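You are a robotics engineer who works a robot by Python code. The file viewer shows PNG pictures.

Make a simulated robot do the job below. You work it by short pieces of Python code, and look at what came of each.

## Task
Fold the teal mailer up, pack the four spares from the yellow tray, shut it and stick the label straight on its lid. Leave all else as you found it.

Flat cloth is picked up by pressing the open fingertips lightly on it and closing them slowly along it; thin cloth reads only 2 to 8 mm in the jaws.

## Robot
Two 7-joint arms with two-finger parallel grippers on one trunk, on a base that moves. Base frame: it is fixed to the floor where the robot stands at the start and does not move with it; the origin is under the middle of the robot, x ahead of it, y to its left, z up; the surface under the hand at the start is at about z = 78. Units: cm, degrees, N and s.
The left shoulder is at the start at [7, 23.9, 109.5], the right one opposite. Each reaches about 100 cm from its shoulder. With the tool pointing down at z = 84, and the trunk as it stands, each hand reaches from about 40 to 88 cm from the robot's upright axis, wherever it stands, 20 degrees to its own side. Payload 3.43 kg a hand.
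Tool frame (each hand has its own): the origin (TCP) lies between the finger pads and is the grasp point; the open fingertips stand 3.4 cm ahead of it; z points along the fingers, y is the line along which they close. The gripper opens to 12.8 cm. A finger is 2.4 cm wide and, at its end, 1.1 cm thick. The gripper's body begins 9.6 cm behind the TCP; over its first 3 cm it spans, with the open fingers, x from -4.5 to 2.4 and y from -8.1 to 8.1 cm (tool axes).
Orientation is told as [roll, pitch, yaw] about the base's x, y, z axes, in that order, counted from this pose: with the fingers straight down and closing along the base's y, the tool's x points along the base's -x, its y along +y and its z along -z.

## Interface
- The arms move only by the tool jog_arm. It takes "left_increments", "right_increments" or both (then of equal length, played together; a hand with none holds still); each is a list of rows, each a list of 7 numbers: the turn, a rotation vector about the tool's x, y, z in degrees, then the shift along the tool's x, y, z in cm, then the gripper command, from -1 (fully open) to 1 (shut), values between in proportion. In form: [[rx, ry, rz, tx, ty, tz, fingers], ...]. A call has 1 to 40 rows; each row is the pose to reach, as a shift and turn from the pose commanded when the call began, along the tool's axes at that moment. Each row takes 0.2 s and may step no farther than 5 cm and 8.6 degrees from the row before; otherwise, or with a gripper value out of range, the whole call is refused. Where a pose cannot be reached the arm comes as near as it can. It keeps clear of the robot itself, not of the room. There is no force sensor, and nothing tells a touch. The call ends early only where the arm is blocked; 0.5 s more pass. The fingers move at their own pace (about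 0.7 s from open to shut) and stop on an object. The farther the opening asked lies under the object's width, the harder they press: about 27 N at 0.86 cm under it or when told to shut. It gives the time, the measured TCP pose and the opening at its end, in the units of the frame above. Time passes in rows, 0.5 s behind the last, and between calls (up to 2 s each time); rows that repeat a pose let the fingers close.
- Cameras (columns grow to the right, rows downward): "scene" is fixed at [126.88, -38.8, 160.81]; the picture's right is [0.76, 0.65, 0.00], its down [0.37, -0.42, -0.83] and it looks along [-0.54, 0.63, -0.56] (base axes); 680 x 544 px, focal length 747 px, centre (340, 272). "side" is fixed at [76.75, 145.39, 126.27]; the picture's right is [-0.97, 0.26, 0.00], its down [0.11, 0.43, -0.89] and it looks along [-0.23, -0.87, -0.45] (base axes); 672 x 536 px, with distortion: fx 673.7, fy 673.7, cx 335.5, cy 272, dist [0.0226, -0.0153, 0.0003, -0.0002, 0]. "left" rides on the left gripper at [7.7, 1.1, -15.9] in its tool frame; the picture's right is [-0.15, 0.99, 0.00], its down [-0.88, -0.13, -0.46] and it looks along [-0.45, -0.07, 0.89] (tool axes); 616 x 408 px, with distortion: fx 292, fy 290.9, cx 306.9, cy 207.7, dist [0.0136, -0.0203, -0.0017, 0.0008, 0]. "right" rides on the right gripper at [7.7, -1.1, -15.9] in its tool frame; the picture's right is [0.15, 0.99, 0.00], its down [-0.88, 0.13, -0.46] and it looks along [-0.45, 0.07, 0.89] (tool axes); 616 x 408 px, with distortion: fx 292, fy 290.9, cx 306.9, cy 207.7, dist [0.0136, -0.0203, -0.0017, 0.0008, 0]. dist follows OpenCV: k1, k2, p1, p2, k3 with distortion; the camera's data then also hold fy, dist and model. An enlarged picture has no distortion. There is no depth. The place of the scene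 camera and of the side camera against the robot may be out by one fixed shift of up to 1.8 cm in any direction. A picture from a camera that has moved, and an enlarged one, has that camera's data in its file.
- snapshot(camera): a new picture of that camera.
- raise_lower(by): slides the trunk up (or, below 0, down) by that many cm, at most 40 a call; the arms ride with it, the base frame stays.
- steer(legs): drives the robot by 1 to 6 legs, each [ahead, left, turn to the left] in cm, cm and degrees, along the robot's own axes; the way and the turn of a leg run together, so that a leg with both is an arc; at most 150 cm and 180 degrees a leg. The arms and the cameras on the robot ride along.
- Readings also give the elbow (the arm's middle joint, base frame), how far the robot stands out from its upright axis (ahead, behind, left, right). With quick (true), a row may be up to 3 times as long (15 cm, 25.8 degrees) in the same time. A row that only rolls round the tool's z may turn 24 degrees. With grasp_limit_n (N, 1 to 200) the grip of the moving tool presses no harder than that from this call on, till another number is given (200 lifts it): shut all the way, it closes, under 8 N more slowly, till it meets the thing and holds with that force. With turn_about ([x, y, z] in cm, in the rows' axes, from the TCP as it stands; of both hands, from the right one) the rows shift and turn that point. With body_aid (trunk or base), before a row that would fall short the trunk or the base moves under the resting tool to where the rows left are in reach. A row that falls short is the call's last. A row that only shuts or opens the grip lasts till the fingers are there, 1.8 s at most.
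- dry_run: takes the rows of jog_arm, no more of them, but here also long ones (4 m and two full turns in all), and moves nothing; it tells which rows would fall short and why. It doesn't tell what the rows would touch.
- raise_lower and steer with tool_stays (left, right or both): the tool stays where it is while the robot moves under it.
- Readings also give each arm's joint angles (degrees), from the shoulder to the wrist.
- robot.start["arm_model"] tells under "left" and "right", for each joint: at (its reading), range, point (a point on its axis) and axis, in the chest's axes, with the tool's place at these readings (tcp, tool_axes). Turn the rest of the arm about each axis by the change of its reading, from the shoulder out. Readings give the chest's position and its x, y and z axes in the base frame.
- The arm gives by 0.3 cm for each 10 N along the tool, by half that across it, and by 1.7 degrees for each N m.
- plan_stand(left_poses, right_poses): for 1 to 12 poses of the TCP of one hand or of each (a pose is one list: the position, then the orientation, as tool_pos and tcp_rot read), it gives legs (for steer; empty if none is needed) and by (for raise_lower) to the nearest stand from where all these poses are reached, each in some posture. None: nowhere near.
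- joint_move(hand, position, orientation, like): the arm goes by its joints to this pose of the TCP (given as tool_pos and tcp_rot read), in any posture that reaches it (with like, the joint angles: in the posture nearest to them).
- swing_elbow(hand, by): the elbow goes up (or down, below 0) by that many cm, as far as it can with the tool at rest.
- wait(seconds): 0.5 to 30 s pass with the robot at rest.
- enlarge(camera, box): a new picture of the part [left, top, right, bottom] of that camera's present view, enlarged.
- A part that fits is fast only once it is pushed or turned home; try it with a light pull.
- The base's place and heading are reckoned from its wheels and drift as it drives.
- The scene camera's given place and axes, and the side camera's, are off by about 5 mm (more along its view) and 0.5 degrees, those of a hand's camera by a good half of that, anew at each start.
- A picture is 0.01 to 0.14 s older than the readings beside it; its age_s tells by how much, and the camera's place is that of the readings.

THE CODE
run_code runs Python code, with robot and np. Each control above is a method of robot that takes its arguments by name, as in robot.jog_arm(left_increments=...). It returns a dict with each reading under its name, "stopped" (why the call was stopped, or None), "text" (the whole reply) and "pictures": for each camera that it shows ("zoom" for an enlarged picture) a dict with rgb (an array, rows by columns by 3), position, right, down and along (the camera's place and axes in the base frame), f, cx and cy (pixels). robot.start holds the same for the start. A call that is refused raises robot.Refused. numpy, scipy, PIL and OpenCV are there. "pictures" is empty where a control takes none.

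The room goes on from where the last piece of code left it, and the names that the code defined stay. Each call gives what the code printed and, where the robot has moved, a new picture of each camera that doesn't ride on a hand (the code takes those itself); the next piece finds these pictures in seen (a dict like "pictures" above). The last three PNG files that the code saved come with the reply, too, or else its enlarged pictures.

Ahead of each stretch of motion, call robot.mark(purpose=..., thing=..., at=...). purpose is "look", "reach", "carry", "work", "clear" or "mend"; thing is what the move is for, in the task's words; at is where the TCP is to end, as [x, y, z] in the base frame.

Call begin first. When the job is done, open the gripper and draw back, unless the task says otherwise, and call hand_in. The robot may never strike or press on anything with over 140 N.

Request:
begin()

```text
The code runs in /workdir/runs/start0.
time_s: 0.0
left_tool_pos: [34.0, 48.08, 97.49]
left_tcp_rot: [-0.1, 0.1, 0.0]
left_width: 12.79
left_joint angles: [24.1, 109.4, -15.4, 132.6, 109.6, -85.2, 35.1]
left_elbow: [4.53, 64.78, 122.93]
right_tool_pos: [35.53, 6.86, 102.08]
right_tcp_rot: [-0.1, 0.1, 0.1]
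right_width: 12.81
right_joint angles: [90.6, -0.9, -61.9, 119.9, -74.7, 113.7, -55.8]
right_elbow: [49.76, -20.59, 111.54]
trunk travel left (down, up): [-57.5, 36.5]
robot x, y, heading: [-0.11, 0.12, 0.1]
stands out: [57.2, 29.9, 73.4, 30.6]
chest position: [0.32, 0.29, 109.38]
chest axes: [[1.0, 0.0, -0.0027], [0.0, 1.0, -0.0022], [0.0027, 0.0022, 1.0]]
at 0 s; pictures: scene, side
```

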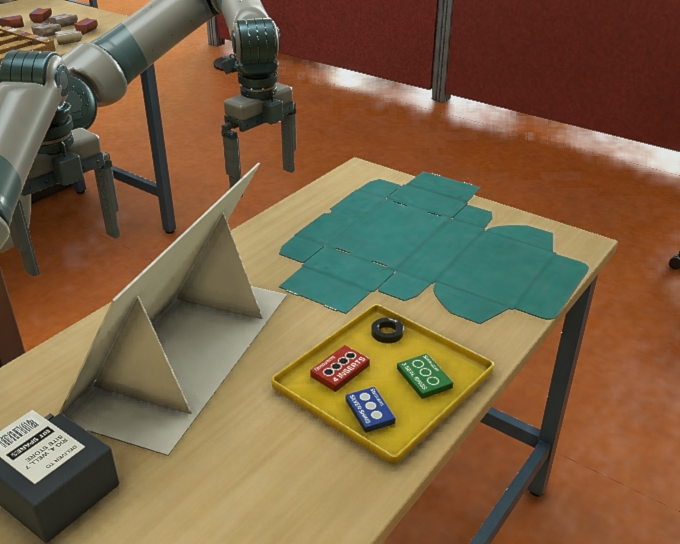

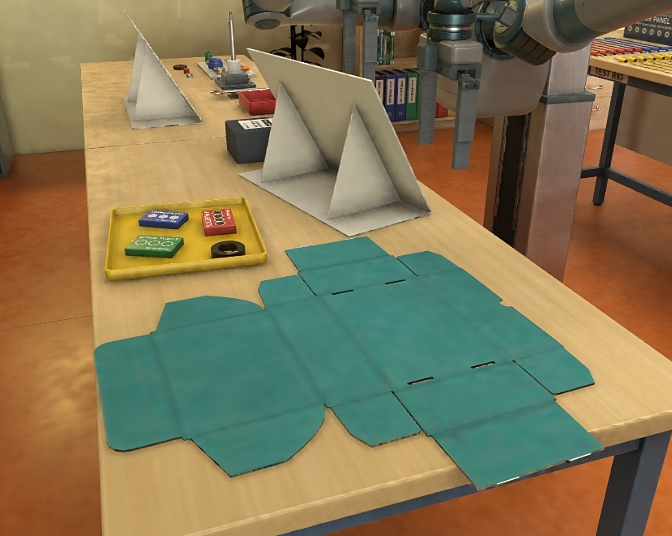

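```python
from PIL import Image
import json
print(robot.start.keys())
print(robot.start['arm_model'])
def save(p,name):
    Image.fromarray(p['rgb']).save(name)
L=robot.snapshot(camera='left'); R=robot.snapshot(camera='right')
print(L['text']); 
pl=L['pictures']['left']; pr=R['pictures']['right']
print({k:v for k,v in pl.items() if k!='rgb'})
print({k:v for k,v in robot.start['pictures']['side'].items() if k!='rgb'})
print({k:v for k,v in robot.start['pictures']['scene'].items() if k!='rgb'})
save(pl,'l.png'); save(pr,'r.png')
```

```text
dict_keys(['stopped', 'text', 'time_s', 'left_tool_pos', 'left_tcp_rot', 'left_width', 'left_joint angles', 'left_elbow', 'right_tool_pos', 'right_tcp_rot', 'right_width', 'right_joint angles', 'right_elbow', 'trunk travel left (down, up)', 'robot x, y, heading', 'stands out', 'chest position', 'chest axes', 'pictures', 'arm_model'])
{'left': {'at': [24.1, 109.44, -15.37, 132.6, 109.57, -85.16, 35.14], 'range': [[-66.0, 170.0], [-23.0, 147.0], [-147.0, 147.0], [2.0, 144.0], [-164.0, 164.0], [-115.0, 115.0], [-172.0, 172.0]], 'point': [[6.7, 16.08, 0.09], [6.7, 23.7, 0.11], [4.94, 35.81, 4.03], [4.05, 64.35, 13.75], [14.67, 60.64, 13.96], [33.33, 47.52, 12.07], [33.35, 47.54, 6.57]], 'axis': [[0.0, -1.0, -0.0022], [0.9117, -0.0009, 0.4109], [0.1367, -0.9423, -0.3056], [0.1319, 0.323, -0.9371], [-0.8152, 0.5732, 0.0828], [-0.5755, -0.8178, -0.0054], [-0.0044, -0.0035, 1.0]], 'slides': [False, False, False, False, False, False, False], 'tcp': [33.43, 47.6, -11.53], 'tool_axes': [[-1.0, 0.0, -0.0044], [0.0, 1.0, 0.0035], [0.0044, 0.0035, -1.0]]}, 'right': {'at': [90.63, -0.94, -61.95, 119.89, -74.69, 113.71, -55.81], 'range': [[-66.0, 170.0], [-23.0, 147.0], [-147.0, 147.0], [2.0, 144.0], [-164.0, 164.0], [-115.0, 115.0], [-172.0, 172.0]],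 'point': [[6.7, -16.58, 0.02], [6.7, -24.19, 0.0], [19.55, -23.98, 0.18], [49.46, -20.61, 2.13], [46.7, -10.99, 7.27], [34.88, 6.31, 16.48], [34.9, 6.33, 10.98]], 'axis': [[0.0, -1.0, -0.0022], [0.0136, 0.0022, -0.9999], [0.9998, 0.0164, 0.0137], [-0.0043, -0.4722, 0.8815], [-0.5164, 0.7559, 0.4024], [-0.8271, -0.562, -0.0057], [0.0045, 0.0035, -1.0]], 'slides': [False, False, False, False, False, False, False], 'tcp': [34.98, 6.39, -7.12], 'tool_axes': [[-1.0, 0.0, -0.0045], [-0.0001, 1.0, 0.0035], [0.0045, 0.0035, -1.0]]}}
taken
{'position': array([ 26.2 ,  49.07, 113.35]), 'right': array([ 0.1455,  0.9893, -0.001 ]), 'down': array([ 0.8808, -0.129 ,  0.4555]), 'along': array([ 0.4506, -0.0671, -0.8902]), 'f': 292.0, 'cx': 306.9, 'cy': 207.7, 'fy': 290.9, 'dist': array([ 0.0136, -0.0203, -0.0017,  0.0008,  0.    ]), 'model': 'radial', 'age_s': 0.043}
{'position': array([ 76.75, 145.39, 126.27]), 'right': array([-0.9668,  0.2554,  0.    ]), 'down': array([ 0.114 ,  0.4314, -0.8949]), 'along': array([-0.2286, -0.8652, -0.4462]), 'f': 673.7, 'cx': 335.5, 'cy': 272.0, 'fy': 673.7, 'dist': array([ 0.0226, -0.0153,  0.0003, -0.0002,  0.    ]), 'model': 'radial', 'age_s': 0.065}
{'position': array([126.88, -38.8 , 160.81]), 'right': array([0.7565, 0.654 , 0.    ]), 'down': array([ 0.3666, -0.4241, -0.8281]), 'along': array([-0.5416,  0.6265, -0.5606]), 'f': 747.3, 'cx': 340.0, 'cy': 272.0, 'age_s': 0.058}
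at 0 s; pictures: l.png, r.png
```

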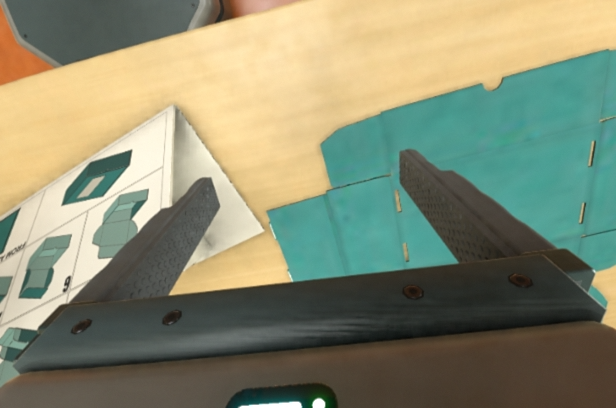

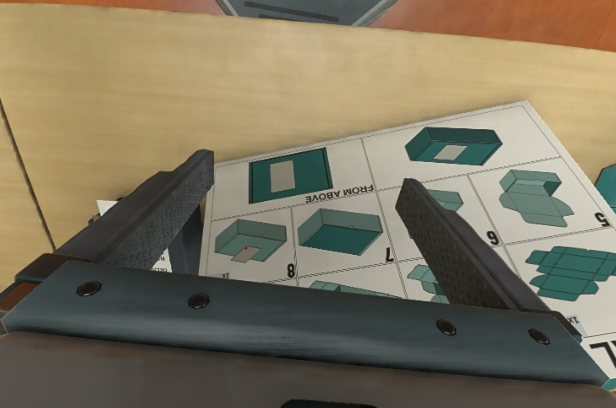

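```python
z=robot.enlarge(camera='right',box=[180,80,616,380])['pictures']['zoom']
print(z['rgb'].shape,{k:v for k,v in z.items() if k!='rgb'})
Image.fromarray(z['rgb'][::-1,::-1]).save('a.png')
z=robot.enlarge(camera='left',box=[0,90,280,390])['pictures']['zoom']
Image.fromarray(z['rgb'][::-1,::-1]).save('b.png')
z=robot.enlarge(camera='side',box=[80,220,620,500])['pictures']['zoom']
Image.fromarray(z['rgb']).save('c.png')
```

```text
(411, 616, 3) {'position': array([ 27.87,   5.75, 117.92]), 'right': array([-0.1465,  0.9892, -0.0021]), 'down': array([0.8804, 0.1314, 0.4557]), 'along': array([ 0.4511,  0.065 , -0.8901]), 'f': 388.9, 'cx': 184.1, 'cy': 172.4, 'age_s': 0.043}
at 0 s; pictures: a.png, b.png, c.png
```

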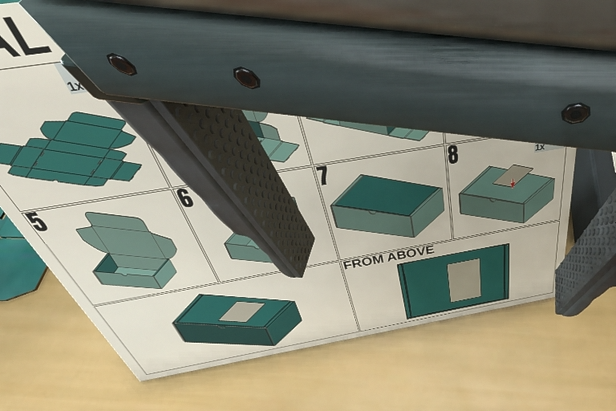

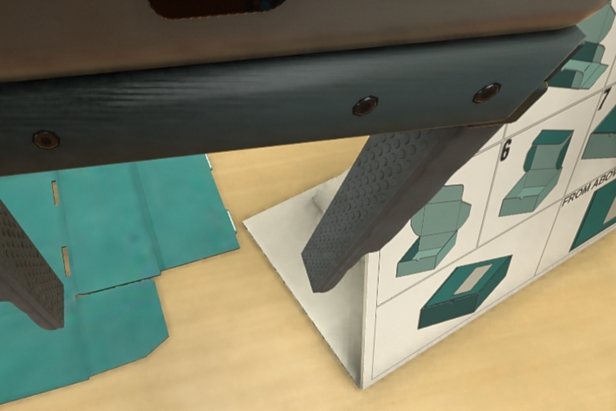

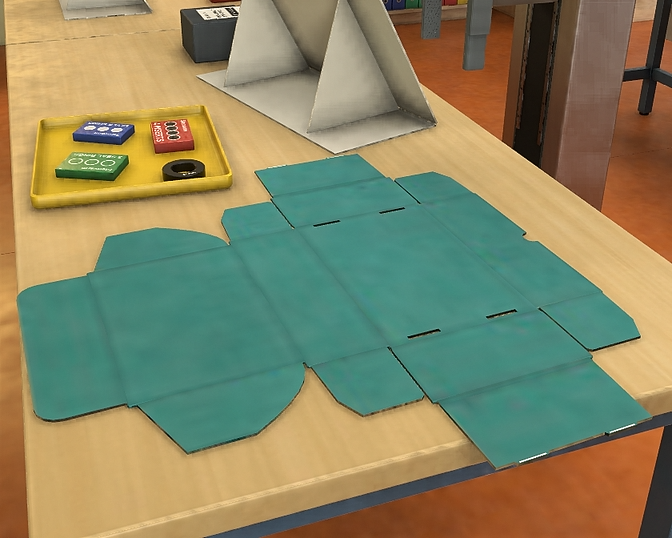

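```python
import cv2
from scipy.spatial.transform import Rotation as Rot
def proj(p,P):
    P=np.asarray(P,float); d=P-p['position']
    x=d@p['right']; y=d@p['down']; zz=d@p['along']
    x=x/zz; y=y/zz
    if 'dist' in p and p['dist'] is not None:
        k1,k2,p1,p2,k3=p['dist']; r2=x*x+y*y
        f=1+k1*r2+k2*r2**2+k3*r2**3
        x,y=x*f+2*p1*x*y+p2*(r2+2*x*x), y*f+p1*(r2+2*y*y)+2*p2*x*y
    return np.stack([p['f']*x+p['cx'], p.get('fy',p['f'])*y+p['cy']],-1)
def ray(p,uv):
    u,v=uv
    x=(u-p['cx'])/p['f']; y=(v-p['cy'])/p.get('fy',p['f'])
    if 'dist' in p and p['dist'] is not None:
        x,y=cv2.undistortPoints(np.array([[[x,y]]],float),np.eye(3),np.array(p['dist']))[0,0]
    d=x*p['right']+y*p['down']+p['along']
    return d/np.linalg.norm(d)
def onz(p,uv,z):
    d=ray(p,uv); t=(z-p['position'][2])/d[2]; return p['position']+t*d
def tri(obs):
    A=np.zeros((3,3)); b=np.zeros(3)
    for p,uv in obs:
        d=ray(p,uv); M=np.eye(3)-np.outer(d,d); A+=M; b+=M@p['position']
    X=np.linalg.solve(A,b)
    return X,[round(float(np.linalg.norm(np.cross(X-p['position'],ray(p,uv)))),2) for p,uv in obs]
def ortho(p,x0,x1,y0,y1,z,s=12,grid=5):
    # picture: up=+x, left=+y
    xs=x1-(np.arange(int((x1-x0)*s))+.5)/s; ys=y1-(np.arange(int((y1-y0)*s))+.5)/s
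    X,Y=np.meshgrid(xs,ys,indexing='ij')
    uv=proj(p,np.stack([X,Y,np.full_like(X,z)],-1)).astype(np.float32)
    im=cv2.remap(p['rgb'],uv[...,0],uv[...,1],cv2.INTER_CUBIC)
    if grid:
        for x in np.arange(np.ceil(x0/grid)*grid,x1,grid):
            r=int((x1-x)*s); cv2.line(im,(0,r),(8,r),(255,0,0),1); cv2.putText(im,str(int(x)),(9,r+4),0,0.35,(255,0,0),1)
        for y in np.arange(np.ceil(y0/grid)*grid,y1,grid):
            c=int((y1-y)*s); cv2.line(im,(c,0),(c,8),(255,0,0),1); cv2.putText(im,str(int(y)),(c-7,18),0,0.35,(255,0,0),1)
    return im
S0=robot.start['pictures']['scene']; D0=robot.start['pictures']['side']
print(tri([(S0,(617,241)),(D0,(104,536))]))
print('ear',tri([(S0,(280,288)),(D0,(371,238))]), tri([(S0,(341,312)),(D0,(286,251))]))
print('far',tri([(S0,(422,171)),(D0,(604,449))]), tri([(S0,(480,187)),(D0,(478,490))]))
zs=robot.enlarge(camera='scene',box=[260,150,620,340])['pictures']['zoom']
zd=robot.enlarge(camera='side',box=[80,220,620,500])['pictures']['zoom']
save(zs,'a.png')
Image.fromarray(ortho(zs,30,100,25,95,78)).save('b.png')
Image.fromarray(ortho(zd,30,100,25,95,78)).save('c.png')
```

```text
(array([84.73482817, 98.73470689, 79.22096655]), [0.7, 0.7])
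ear (array([42.65404551, 41.3671745 , 78.63465951]), [0.17, 0.17]) (array([57.57421035, 42.61689008, 78.94444727]), [0.92, 0.92])
far (array([34.77715716, 99.04934535, 78.44872323]), [0.78, 0.78]) (array([ 50.09774834, 101.17461661,  78.51811156]), [0.84, 0.84])
at 0 s; pictures: a.png, b.png, c.png
```

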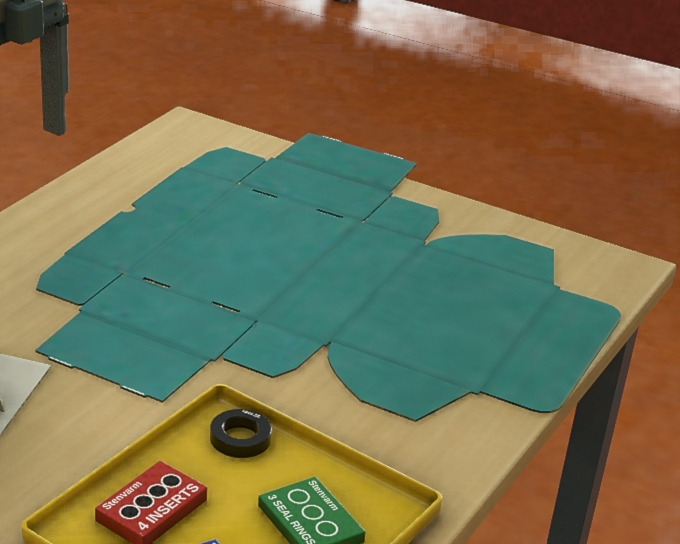

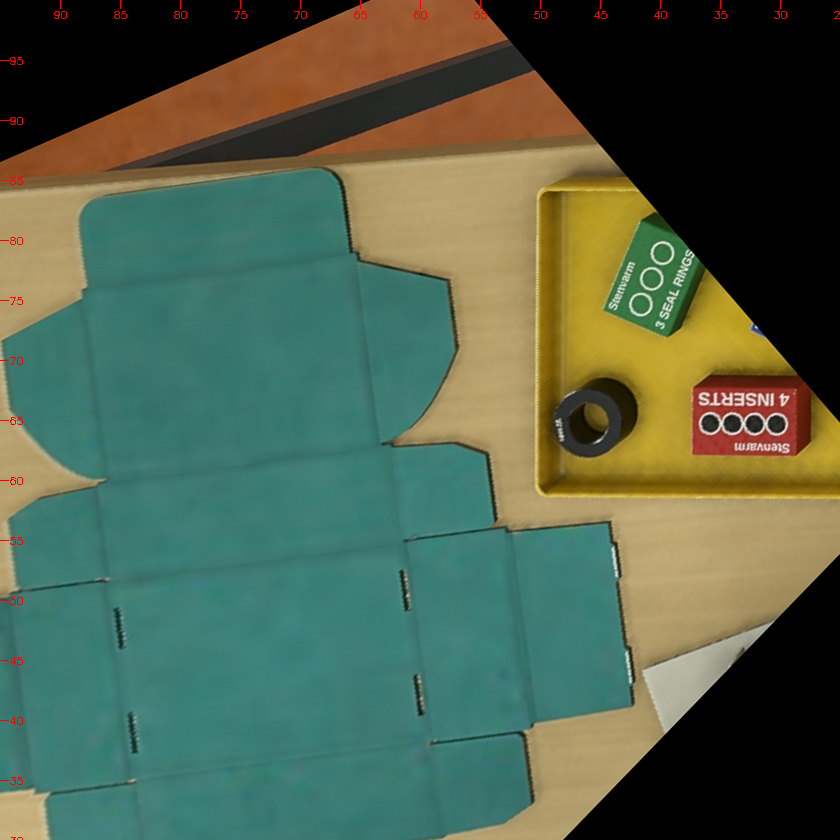

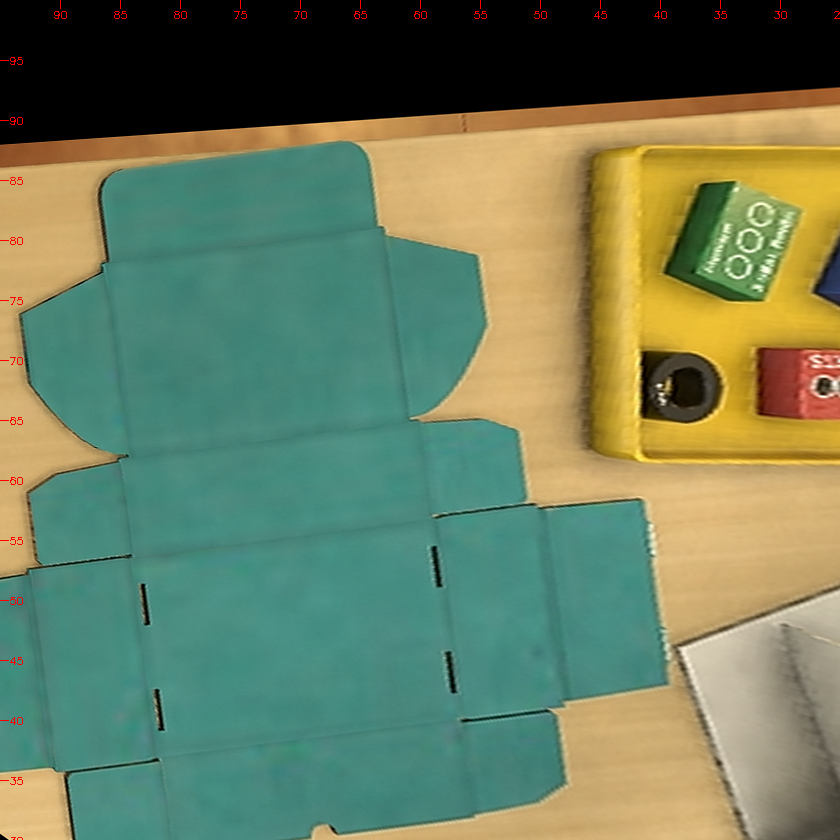

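```python
Image.fromarray(ortho(pl,5,65,10,95,78.3,s=10)).save('a.png')
Image.fromarray(ortho(S0,0,100,-50,110,78,s=6,grid=10)).save('b.png')
z1=robot.enlarge(camera='scene',box=[200,70,340,200])['pictures']['zoom']
z2=robot.enlarge(camera='side',box=[330,20,510,180])['pictures']['zoom']
im=np.zeros((544,680+672,3),np.uint8); im[:544,:680]=z1['rgb']; im[:z2['rgb'].shape[0],680:680+z2['rgb'].shape[1]]=z2['rgb']
print(z1['rgb'].shape,z2['rgb'].shape)
for zz,o in ((z1,0),(z2,680)):
  for c in ([34.0,48.08,97.49],[35.53,6.86,102.08]):
    for s in (-1,1):
        for dx in (-1.2,1.2):
          for dy in (6.4,7.5):
            u=proj(zz,np.array(c)+[dx,s*dy,-3.4])
            if 0<u[0]<672: cv2.circle(im,(int(u[0]+o),int(u[1])),2,(255,0,0),-1)
Image.fromarray(im).save('c.png')
```

```text
(544, 680, 3) (538, 672, 3)
at 0 s; pictures: a.png, b.png, c.png
```

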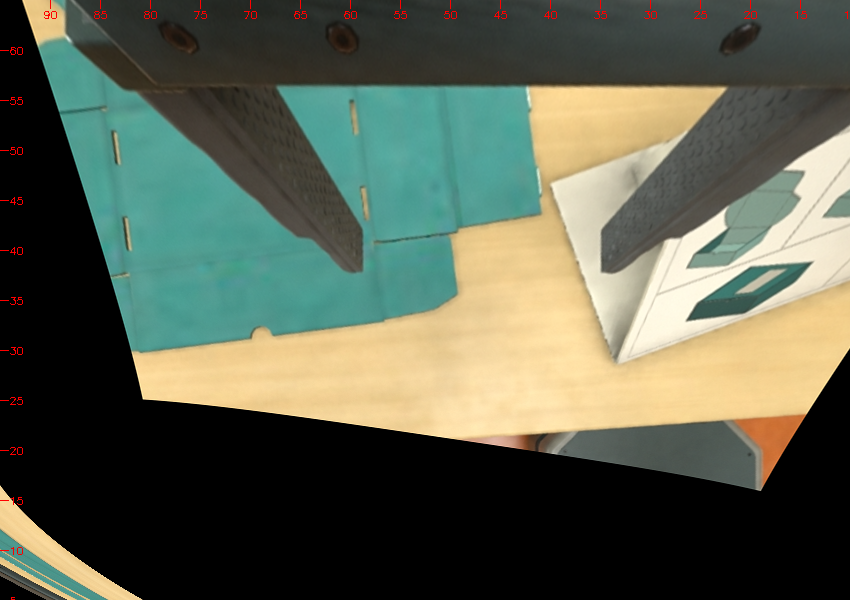

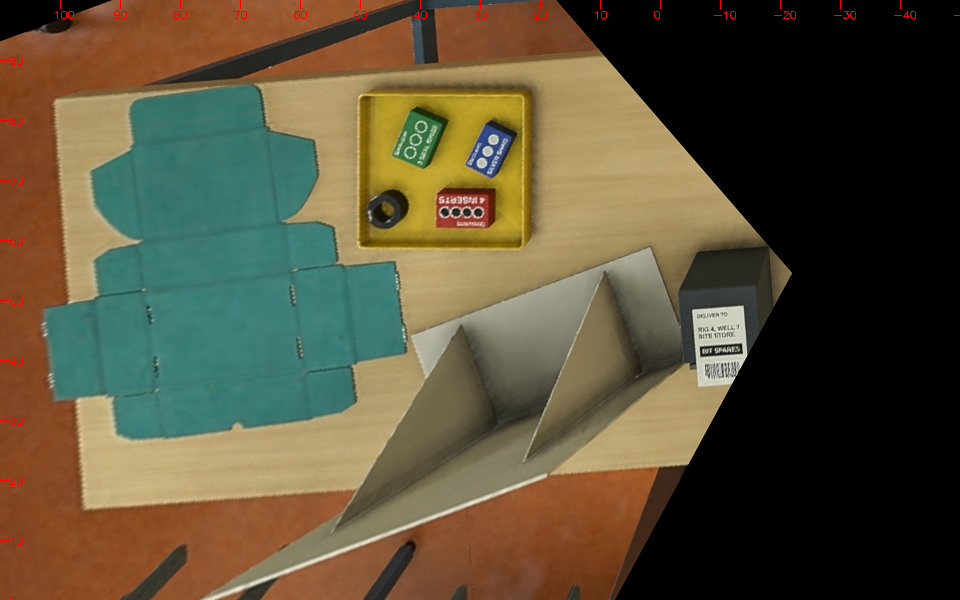

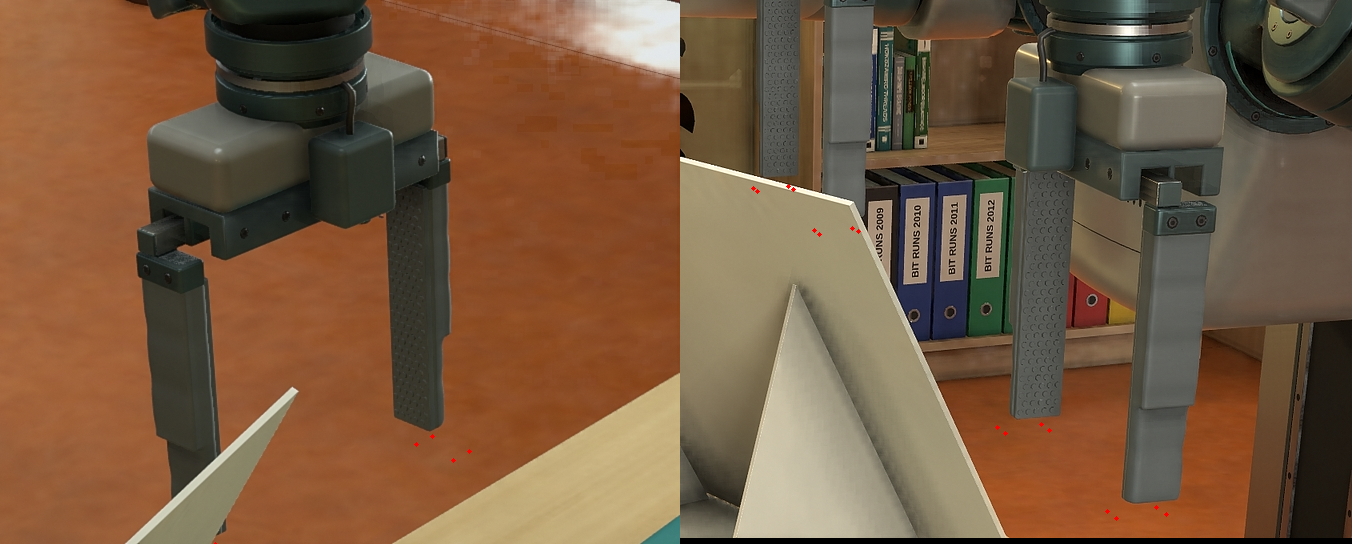

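```python
def zoom(cam,box):
    return robot.enlarge(camera=cam,box=[int(b) for b in box])['pictures']['zoom']
def tile(ims,cols=2):
    h=max(i.shape[0] for i in ims); w=max(i.shape[1] for i in ims)
    rows=(len(ims)+cols-1)//cols
    T=np.zeros((h*rows,w*cols,3),np.uint8)
    for k,i in enumerate(ims): T[(k//cols)*h:(k//cols)*h+i.shape[0],(k%cols)*w:(k%cols)*w+i.shape[1]]=i
    return T
ZD=[zoom('side',b) for b in ([470,310,620,430],[440,390,615,500],[300,370,450,490],[90,370,290,500])]
Image.fromarray(tile([z['rgb'] for z in ZD])).save('a.png')
ZS=[zoom('scene',b) for b in ([270,220,390,316],[340,240,460,336],[440,240,600,340],[350,160,500,260])]
Image.fromarray(tile([z['rgb'] for z in ZS])).save('b.png')
ZL=[zoom('left',b) for b in ([260,100,420,260],[440,30,616,160])]
Image.fromarray(tile([z['rgb'] for z in ZL])).save('c.png')
```

```text
at 0 s; pictures: a.png, b.png, c.png
```

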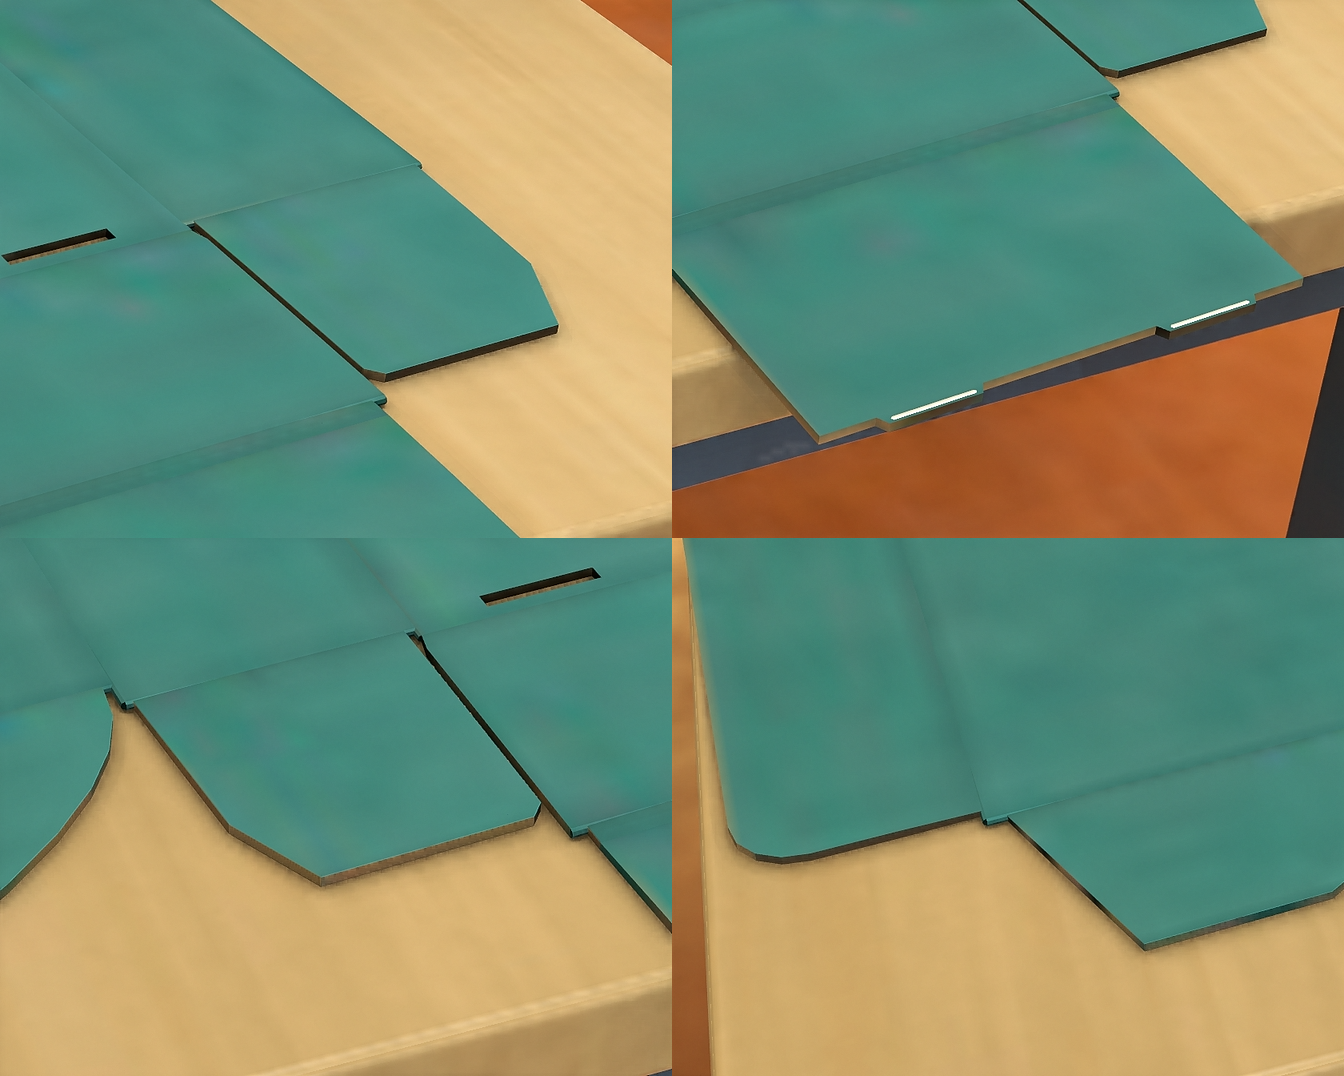

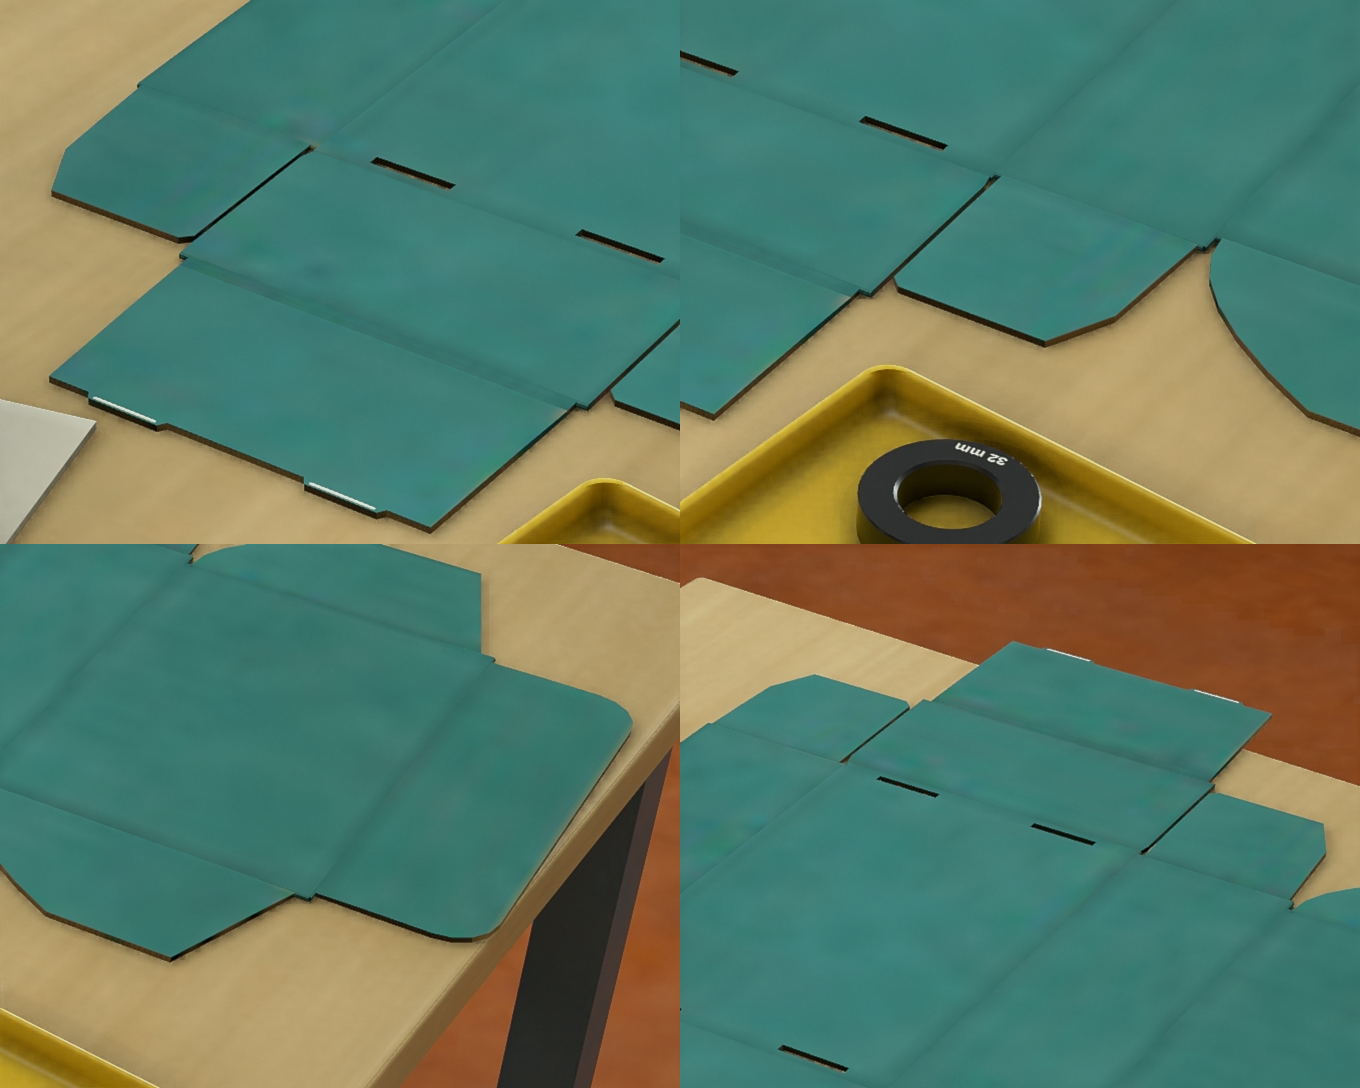

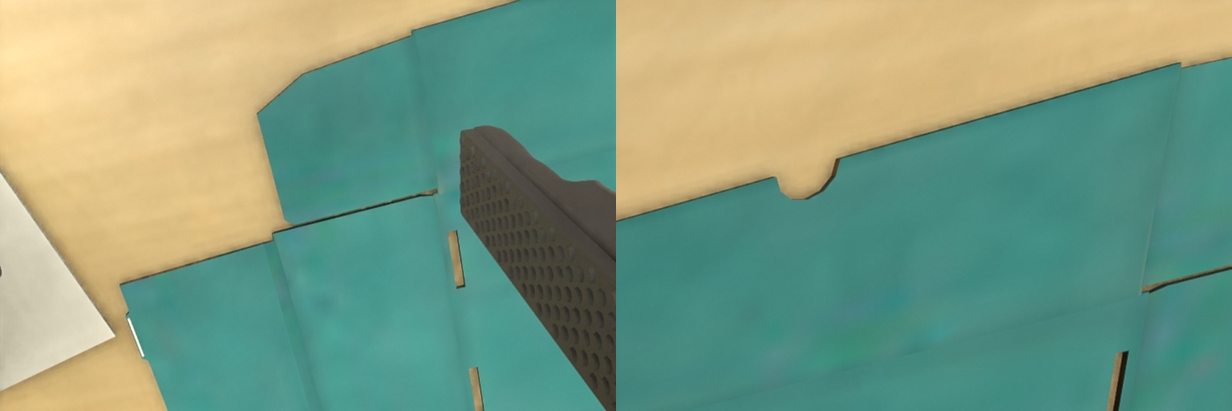

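```python
from scipy.optimize import least_squares
AM=robot.start['arm_model']
def fk(hand,q,allpts=False):
    m=AM[hand]; R=np.eye(3); t=np.zeros(3); pts=[]
    for i in range(7):
        a=np.array(m['axis'][i]); p=np.array(m['point'][i])
        pts.append(R@p+t)
        Ri=Rot.from_rotvec(a/np.linalg.norm(a)*np.radians(q[i]-m['at'][i])).as_matrix()
        t=R@(p-Ri@p)+t; R=R@Ri
    tcp=R@np.array(m['tcp'])+t; T=R@np.array(m['tool_axes']).T
    return (tcp,T,pts) if allpts else (tcp,T)
R0=np.diag([-1.,1,-1])
def rpy2R(r): return Rot.from_euler('xyz',r,degrees=True).as_matrix()@R0
def R2rpy(R): return Rot.from_matrix(R@R0.T).as_euler('xyz',degrees=True)
print(fk('left',robot.start['left_joint angles']))
print('card top',tri([(S0,(259,163)),(D0,(372,82))]),tri([(S0,(114,300)),(D0,(248,49))]))
print('table corner',onz(S0,(355,157),78), 'table edge by left cam',onz(pl,(10,83),78),onz(pl,(290,2),78))
print('base corners', [onz(pl,u,25) for u in [(55,68),(195,28),(5,5)]])
print('leg', [onz(D0,u,74) for u in [(612,455),(660,445)]])
print('label', tri([(S0,(33,410)),(D0,(240,122))]))
for by in (0,):
    print(robot.plan_stand(left_poses=[[46,75,82,0,0,90]],right_poses=[[46,55,82,0,0,90]]))
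Image.fromarray(zoom('side',[200,80,330,180])['rgb']).save('a.png')
Image.fromarray(zoom('scene',[0,395,180,544])['rgb']).save('b.png')
Image.fromarray(zoom('side',[440,60,672,400])['rgb']).save('c.png')
```

```text
(array([ 33.406718  ,  47.58777159, -11.56019397]), array([[-1.00000478e+00,  7.82773059e-04,  3.03508743e-03],
       [ 7.75773631e-04,  1.00000198e+00,  2.76669798e-03],
       [-3.03293325e-03,  2.76905884e-03, -1.00000737e+00]]))
card top (array([ 42.18236346,  38.64103112, 105.3051027 ]), [0.41, 0.41]) (array([ 56.75217094,  -0.39222743, 105.47466716]), [0.4, 0.4])
table corner [15.4580542  95.95671269 78.        ] table edge by left cam [23.55755052 15.44008829 78.        ] [21.01889269 48.08364618 78.        ]
base corners [array([ 18.23875079, -19.81904569,  25.        ]), array([15.11952025, 21.41923823, 25.        ]), array([  1.71439632, -26.00832003,  25.        ])]
leg [array([31.71857606, 96.4549608 , 74.        ]), array([25.40514193, 96.37810915, 74.        ])]
label (array([ 55.47939898, -11.95225336,  90.33349309]), [4.13, 4.13])
{'stopped': None, 'text': 'legs: [[7.5, 30.0, 0.0]]\nby: 0.0', 'legs': [[7.5, 30.0, 0.0]], 'by': 0.0, 'pictures': {}}
at 0 s; pictures: scene, side, a.png, b.png, c.png
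```

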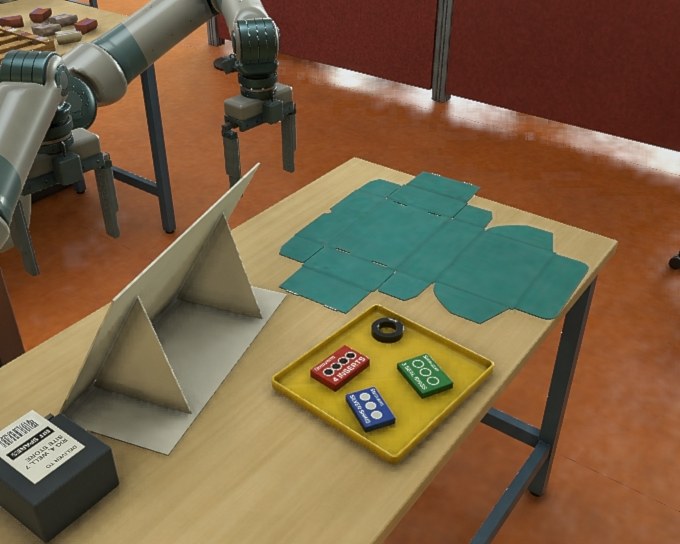

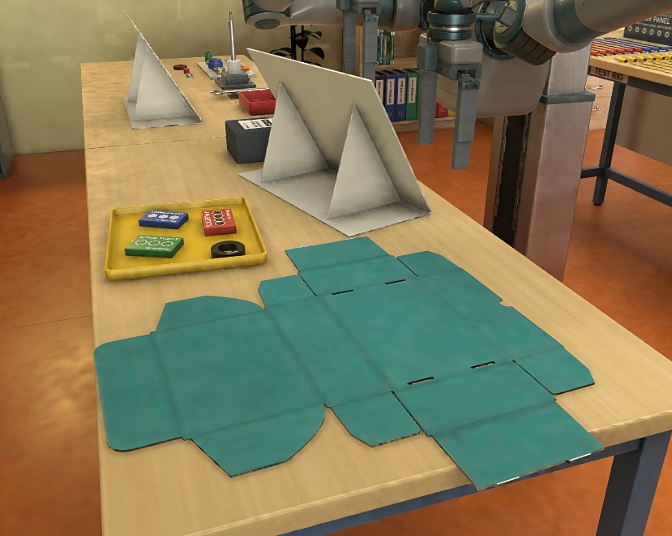

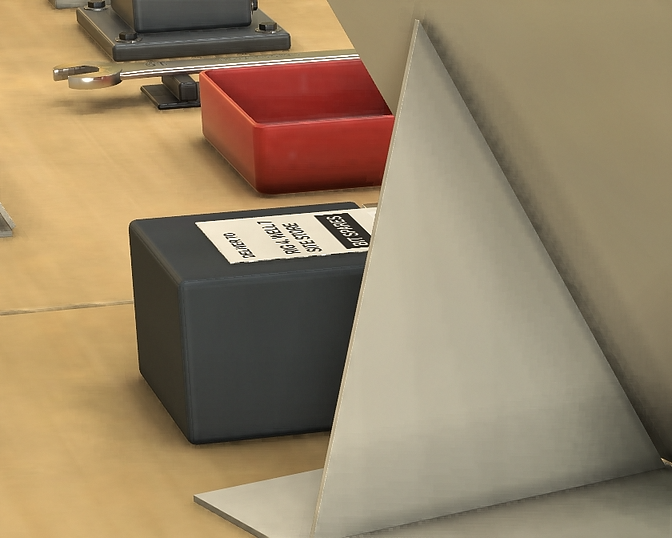

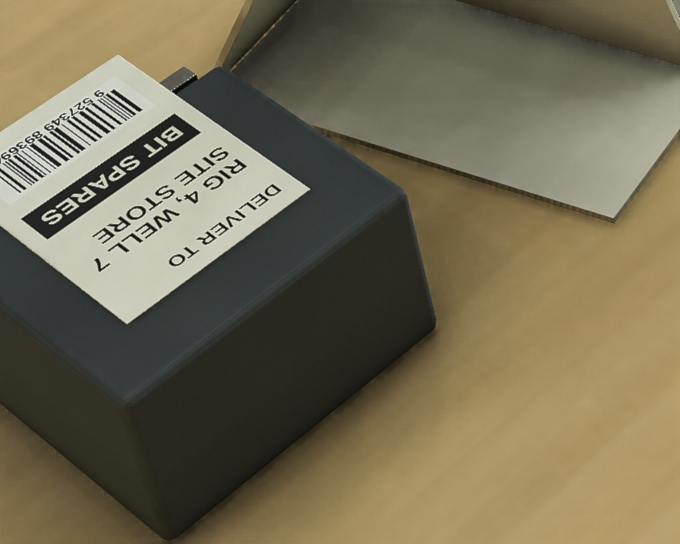

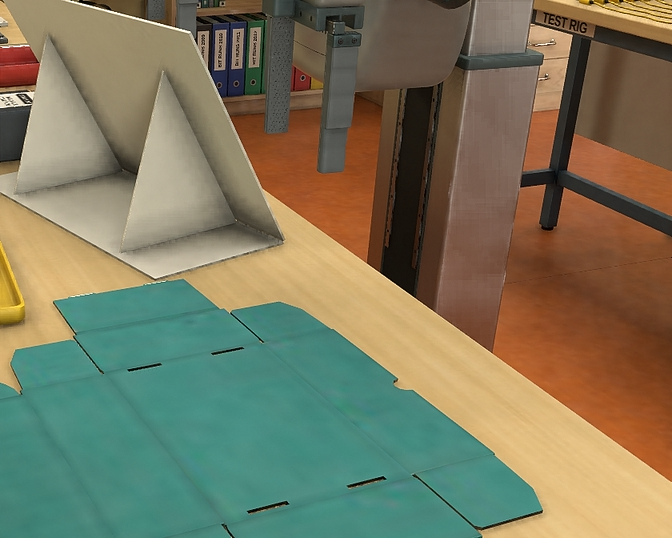

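```python
robot.mark(purpose='look',thing='instruction card',at=[35.5,6.9,124])
r=robot.raise_lower(by=22)
print(r['text'])
pr=robot.snapshot(camera='right')['pictures']['right']; pl1=robot.snapshot(camera='left')['pictures']['left']
Image.fromarray(tile([pr['rgb'][::-1,::-1],pl1['rgb'][::-1,::-1]])).save('a.png')
```

```text
time_s: 3.2
left_tool_pos: [33.98, 48.01, 119.35]
left_tcp_rot: [-0.1, 0.2, 0.0]
left_width: 12.79
left_joint angles: [24.3, 109.3, -15.7, 132.7, 109.5, -85.2, 35.2]
left_elbow: [4.38, 64.77, 144.82]
right_tool_pos: [35.57, 6.82, 123.94]
right_tcp_rot: [-0.1, 0.1, 0.1]
right_width: 12.81
right_joint angles: [90.4, -0.9, -62.1, 120.1, -74.8, 113.7, -55.7]
right_elbow: [49.47, -20.28, 133.53]
trunk travel left (down, up): [-79.5, 14.5]
robot x, y, heading: [-0.11, 0.12, 0.1]
stands out: [57.3, 29.9, 73.5, 30.6]
chest position: [0.39, 0.27, 131.49]
chest axes: [[1.0, 0.0, -0.0025], [0.0, 1.0, -0.0021], [0.0025, 0.0021, 1.0]]
at 3 s; pictures: scene, side, a.png
```

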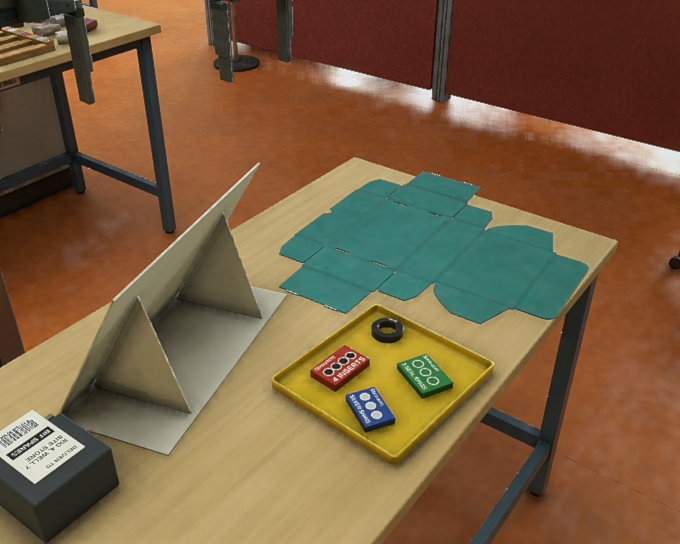

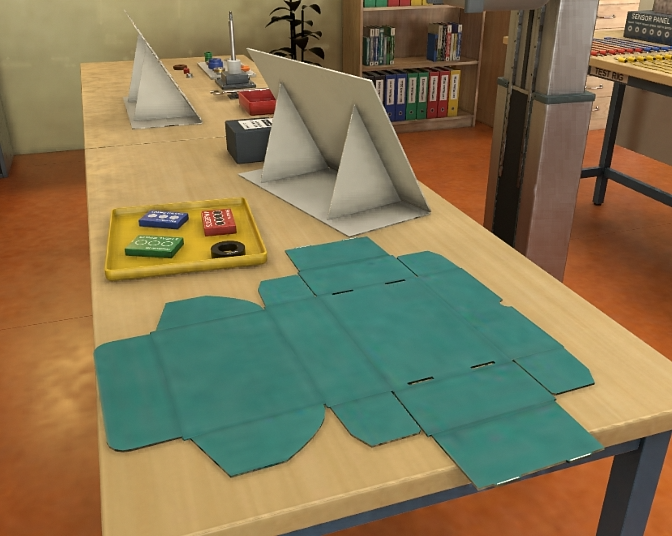

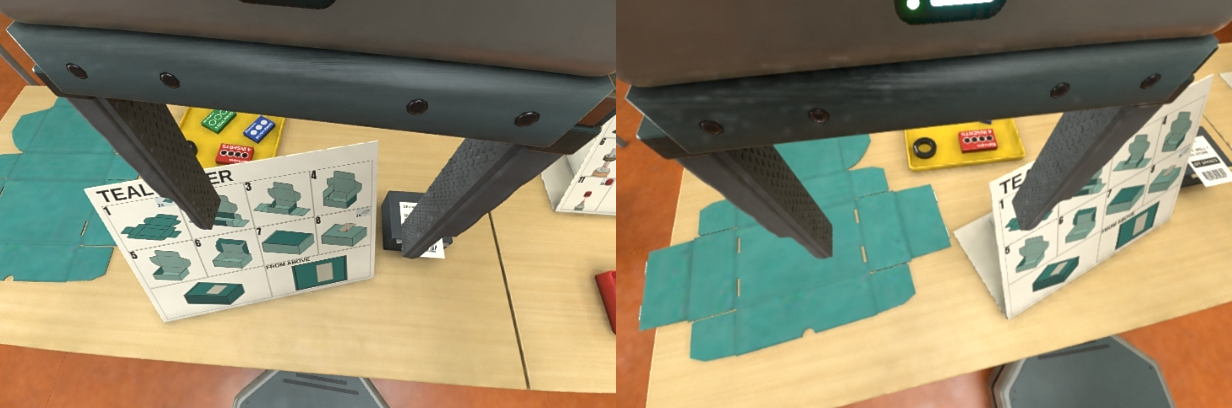

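```python
def rot_box(b): # box given in rotated picture coordinates
    return [616-b[2],408-b[3],616-b[0],408-b[1]]
Z=[zoom('right',rot_box(b)) for b in ([80,170,200,250],[170,155,290,235],[270,150,385,228],[130,228,260,315],[245,205,380,295])]
# rectify the card
C=[tri([(pr,(616-84,408-189)),(pl1,(616-(990-616),408-181))])[0], tri([(pr,(616-378,408-141)),(pl1,(616-(1213-616),408-76))])[0], tri([(pr,(616-165,408-321)),(pl1,(616-(1008-616),408-318))])[0]]
print(C)
def rect(p,o,ex,ey,W,H):
    a,b=np.meshgrid(np.linspace(0,1,W),np.linspace(0,1,H))
    P=o+a[...,None]*ex+b[...,None]*ey
    uv=proj(p,P).astype(np.float32)
    m=(uv[...,0]>=0)&(uv[...,0]<p['rgb'].shape[1]-1)&(uv[...,1]>=0)&(uv[...,1]<p['rgb'].shape[0]-1)
    return cv2.remap(p['rgb'],uv[...,0],uv[...,1],cv2.INTER_CUBIC),m
im,_=rect(pr,C[0],C[1]-C[0],C[2]-C[0],1500,1100)
for z in Z:
    i,m=rect(z,C[0],C[1]-C[0],C[2]-C[0],1500,1100); im[m]=i[m]
Image.fromarray(im).save('a.png')
ZL1=zoom('left',rot_box([360,70,616,330]))
im,_=rect(ZL1,C[0],C[1]-C[0],C[2]-C[0],900,660)
Image.fromarray(im).save('b.png')
PL1=[zoom('left',rot_box(b)) for b in ([10,180,250,370],[150,150,350,340])]
Image.fromarray(tile([z['rgb'][::-1,::-1] for z in PL1])).save('c.png')
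```

```text
[array([ 42.74026759,  38.91441471, 105.08814836]), array([ 57.02152437,  -0.43437391, 104.51482763]), array([28.82811894, 33.78459558, 79.03068793])]
at 3 s; pictures: a.png, b.png, c.png
```

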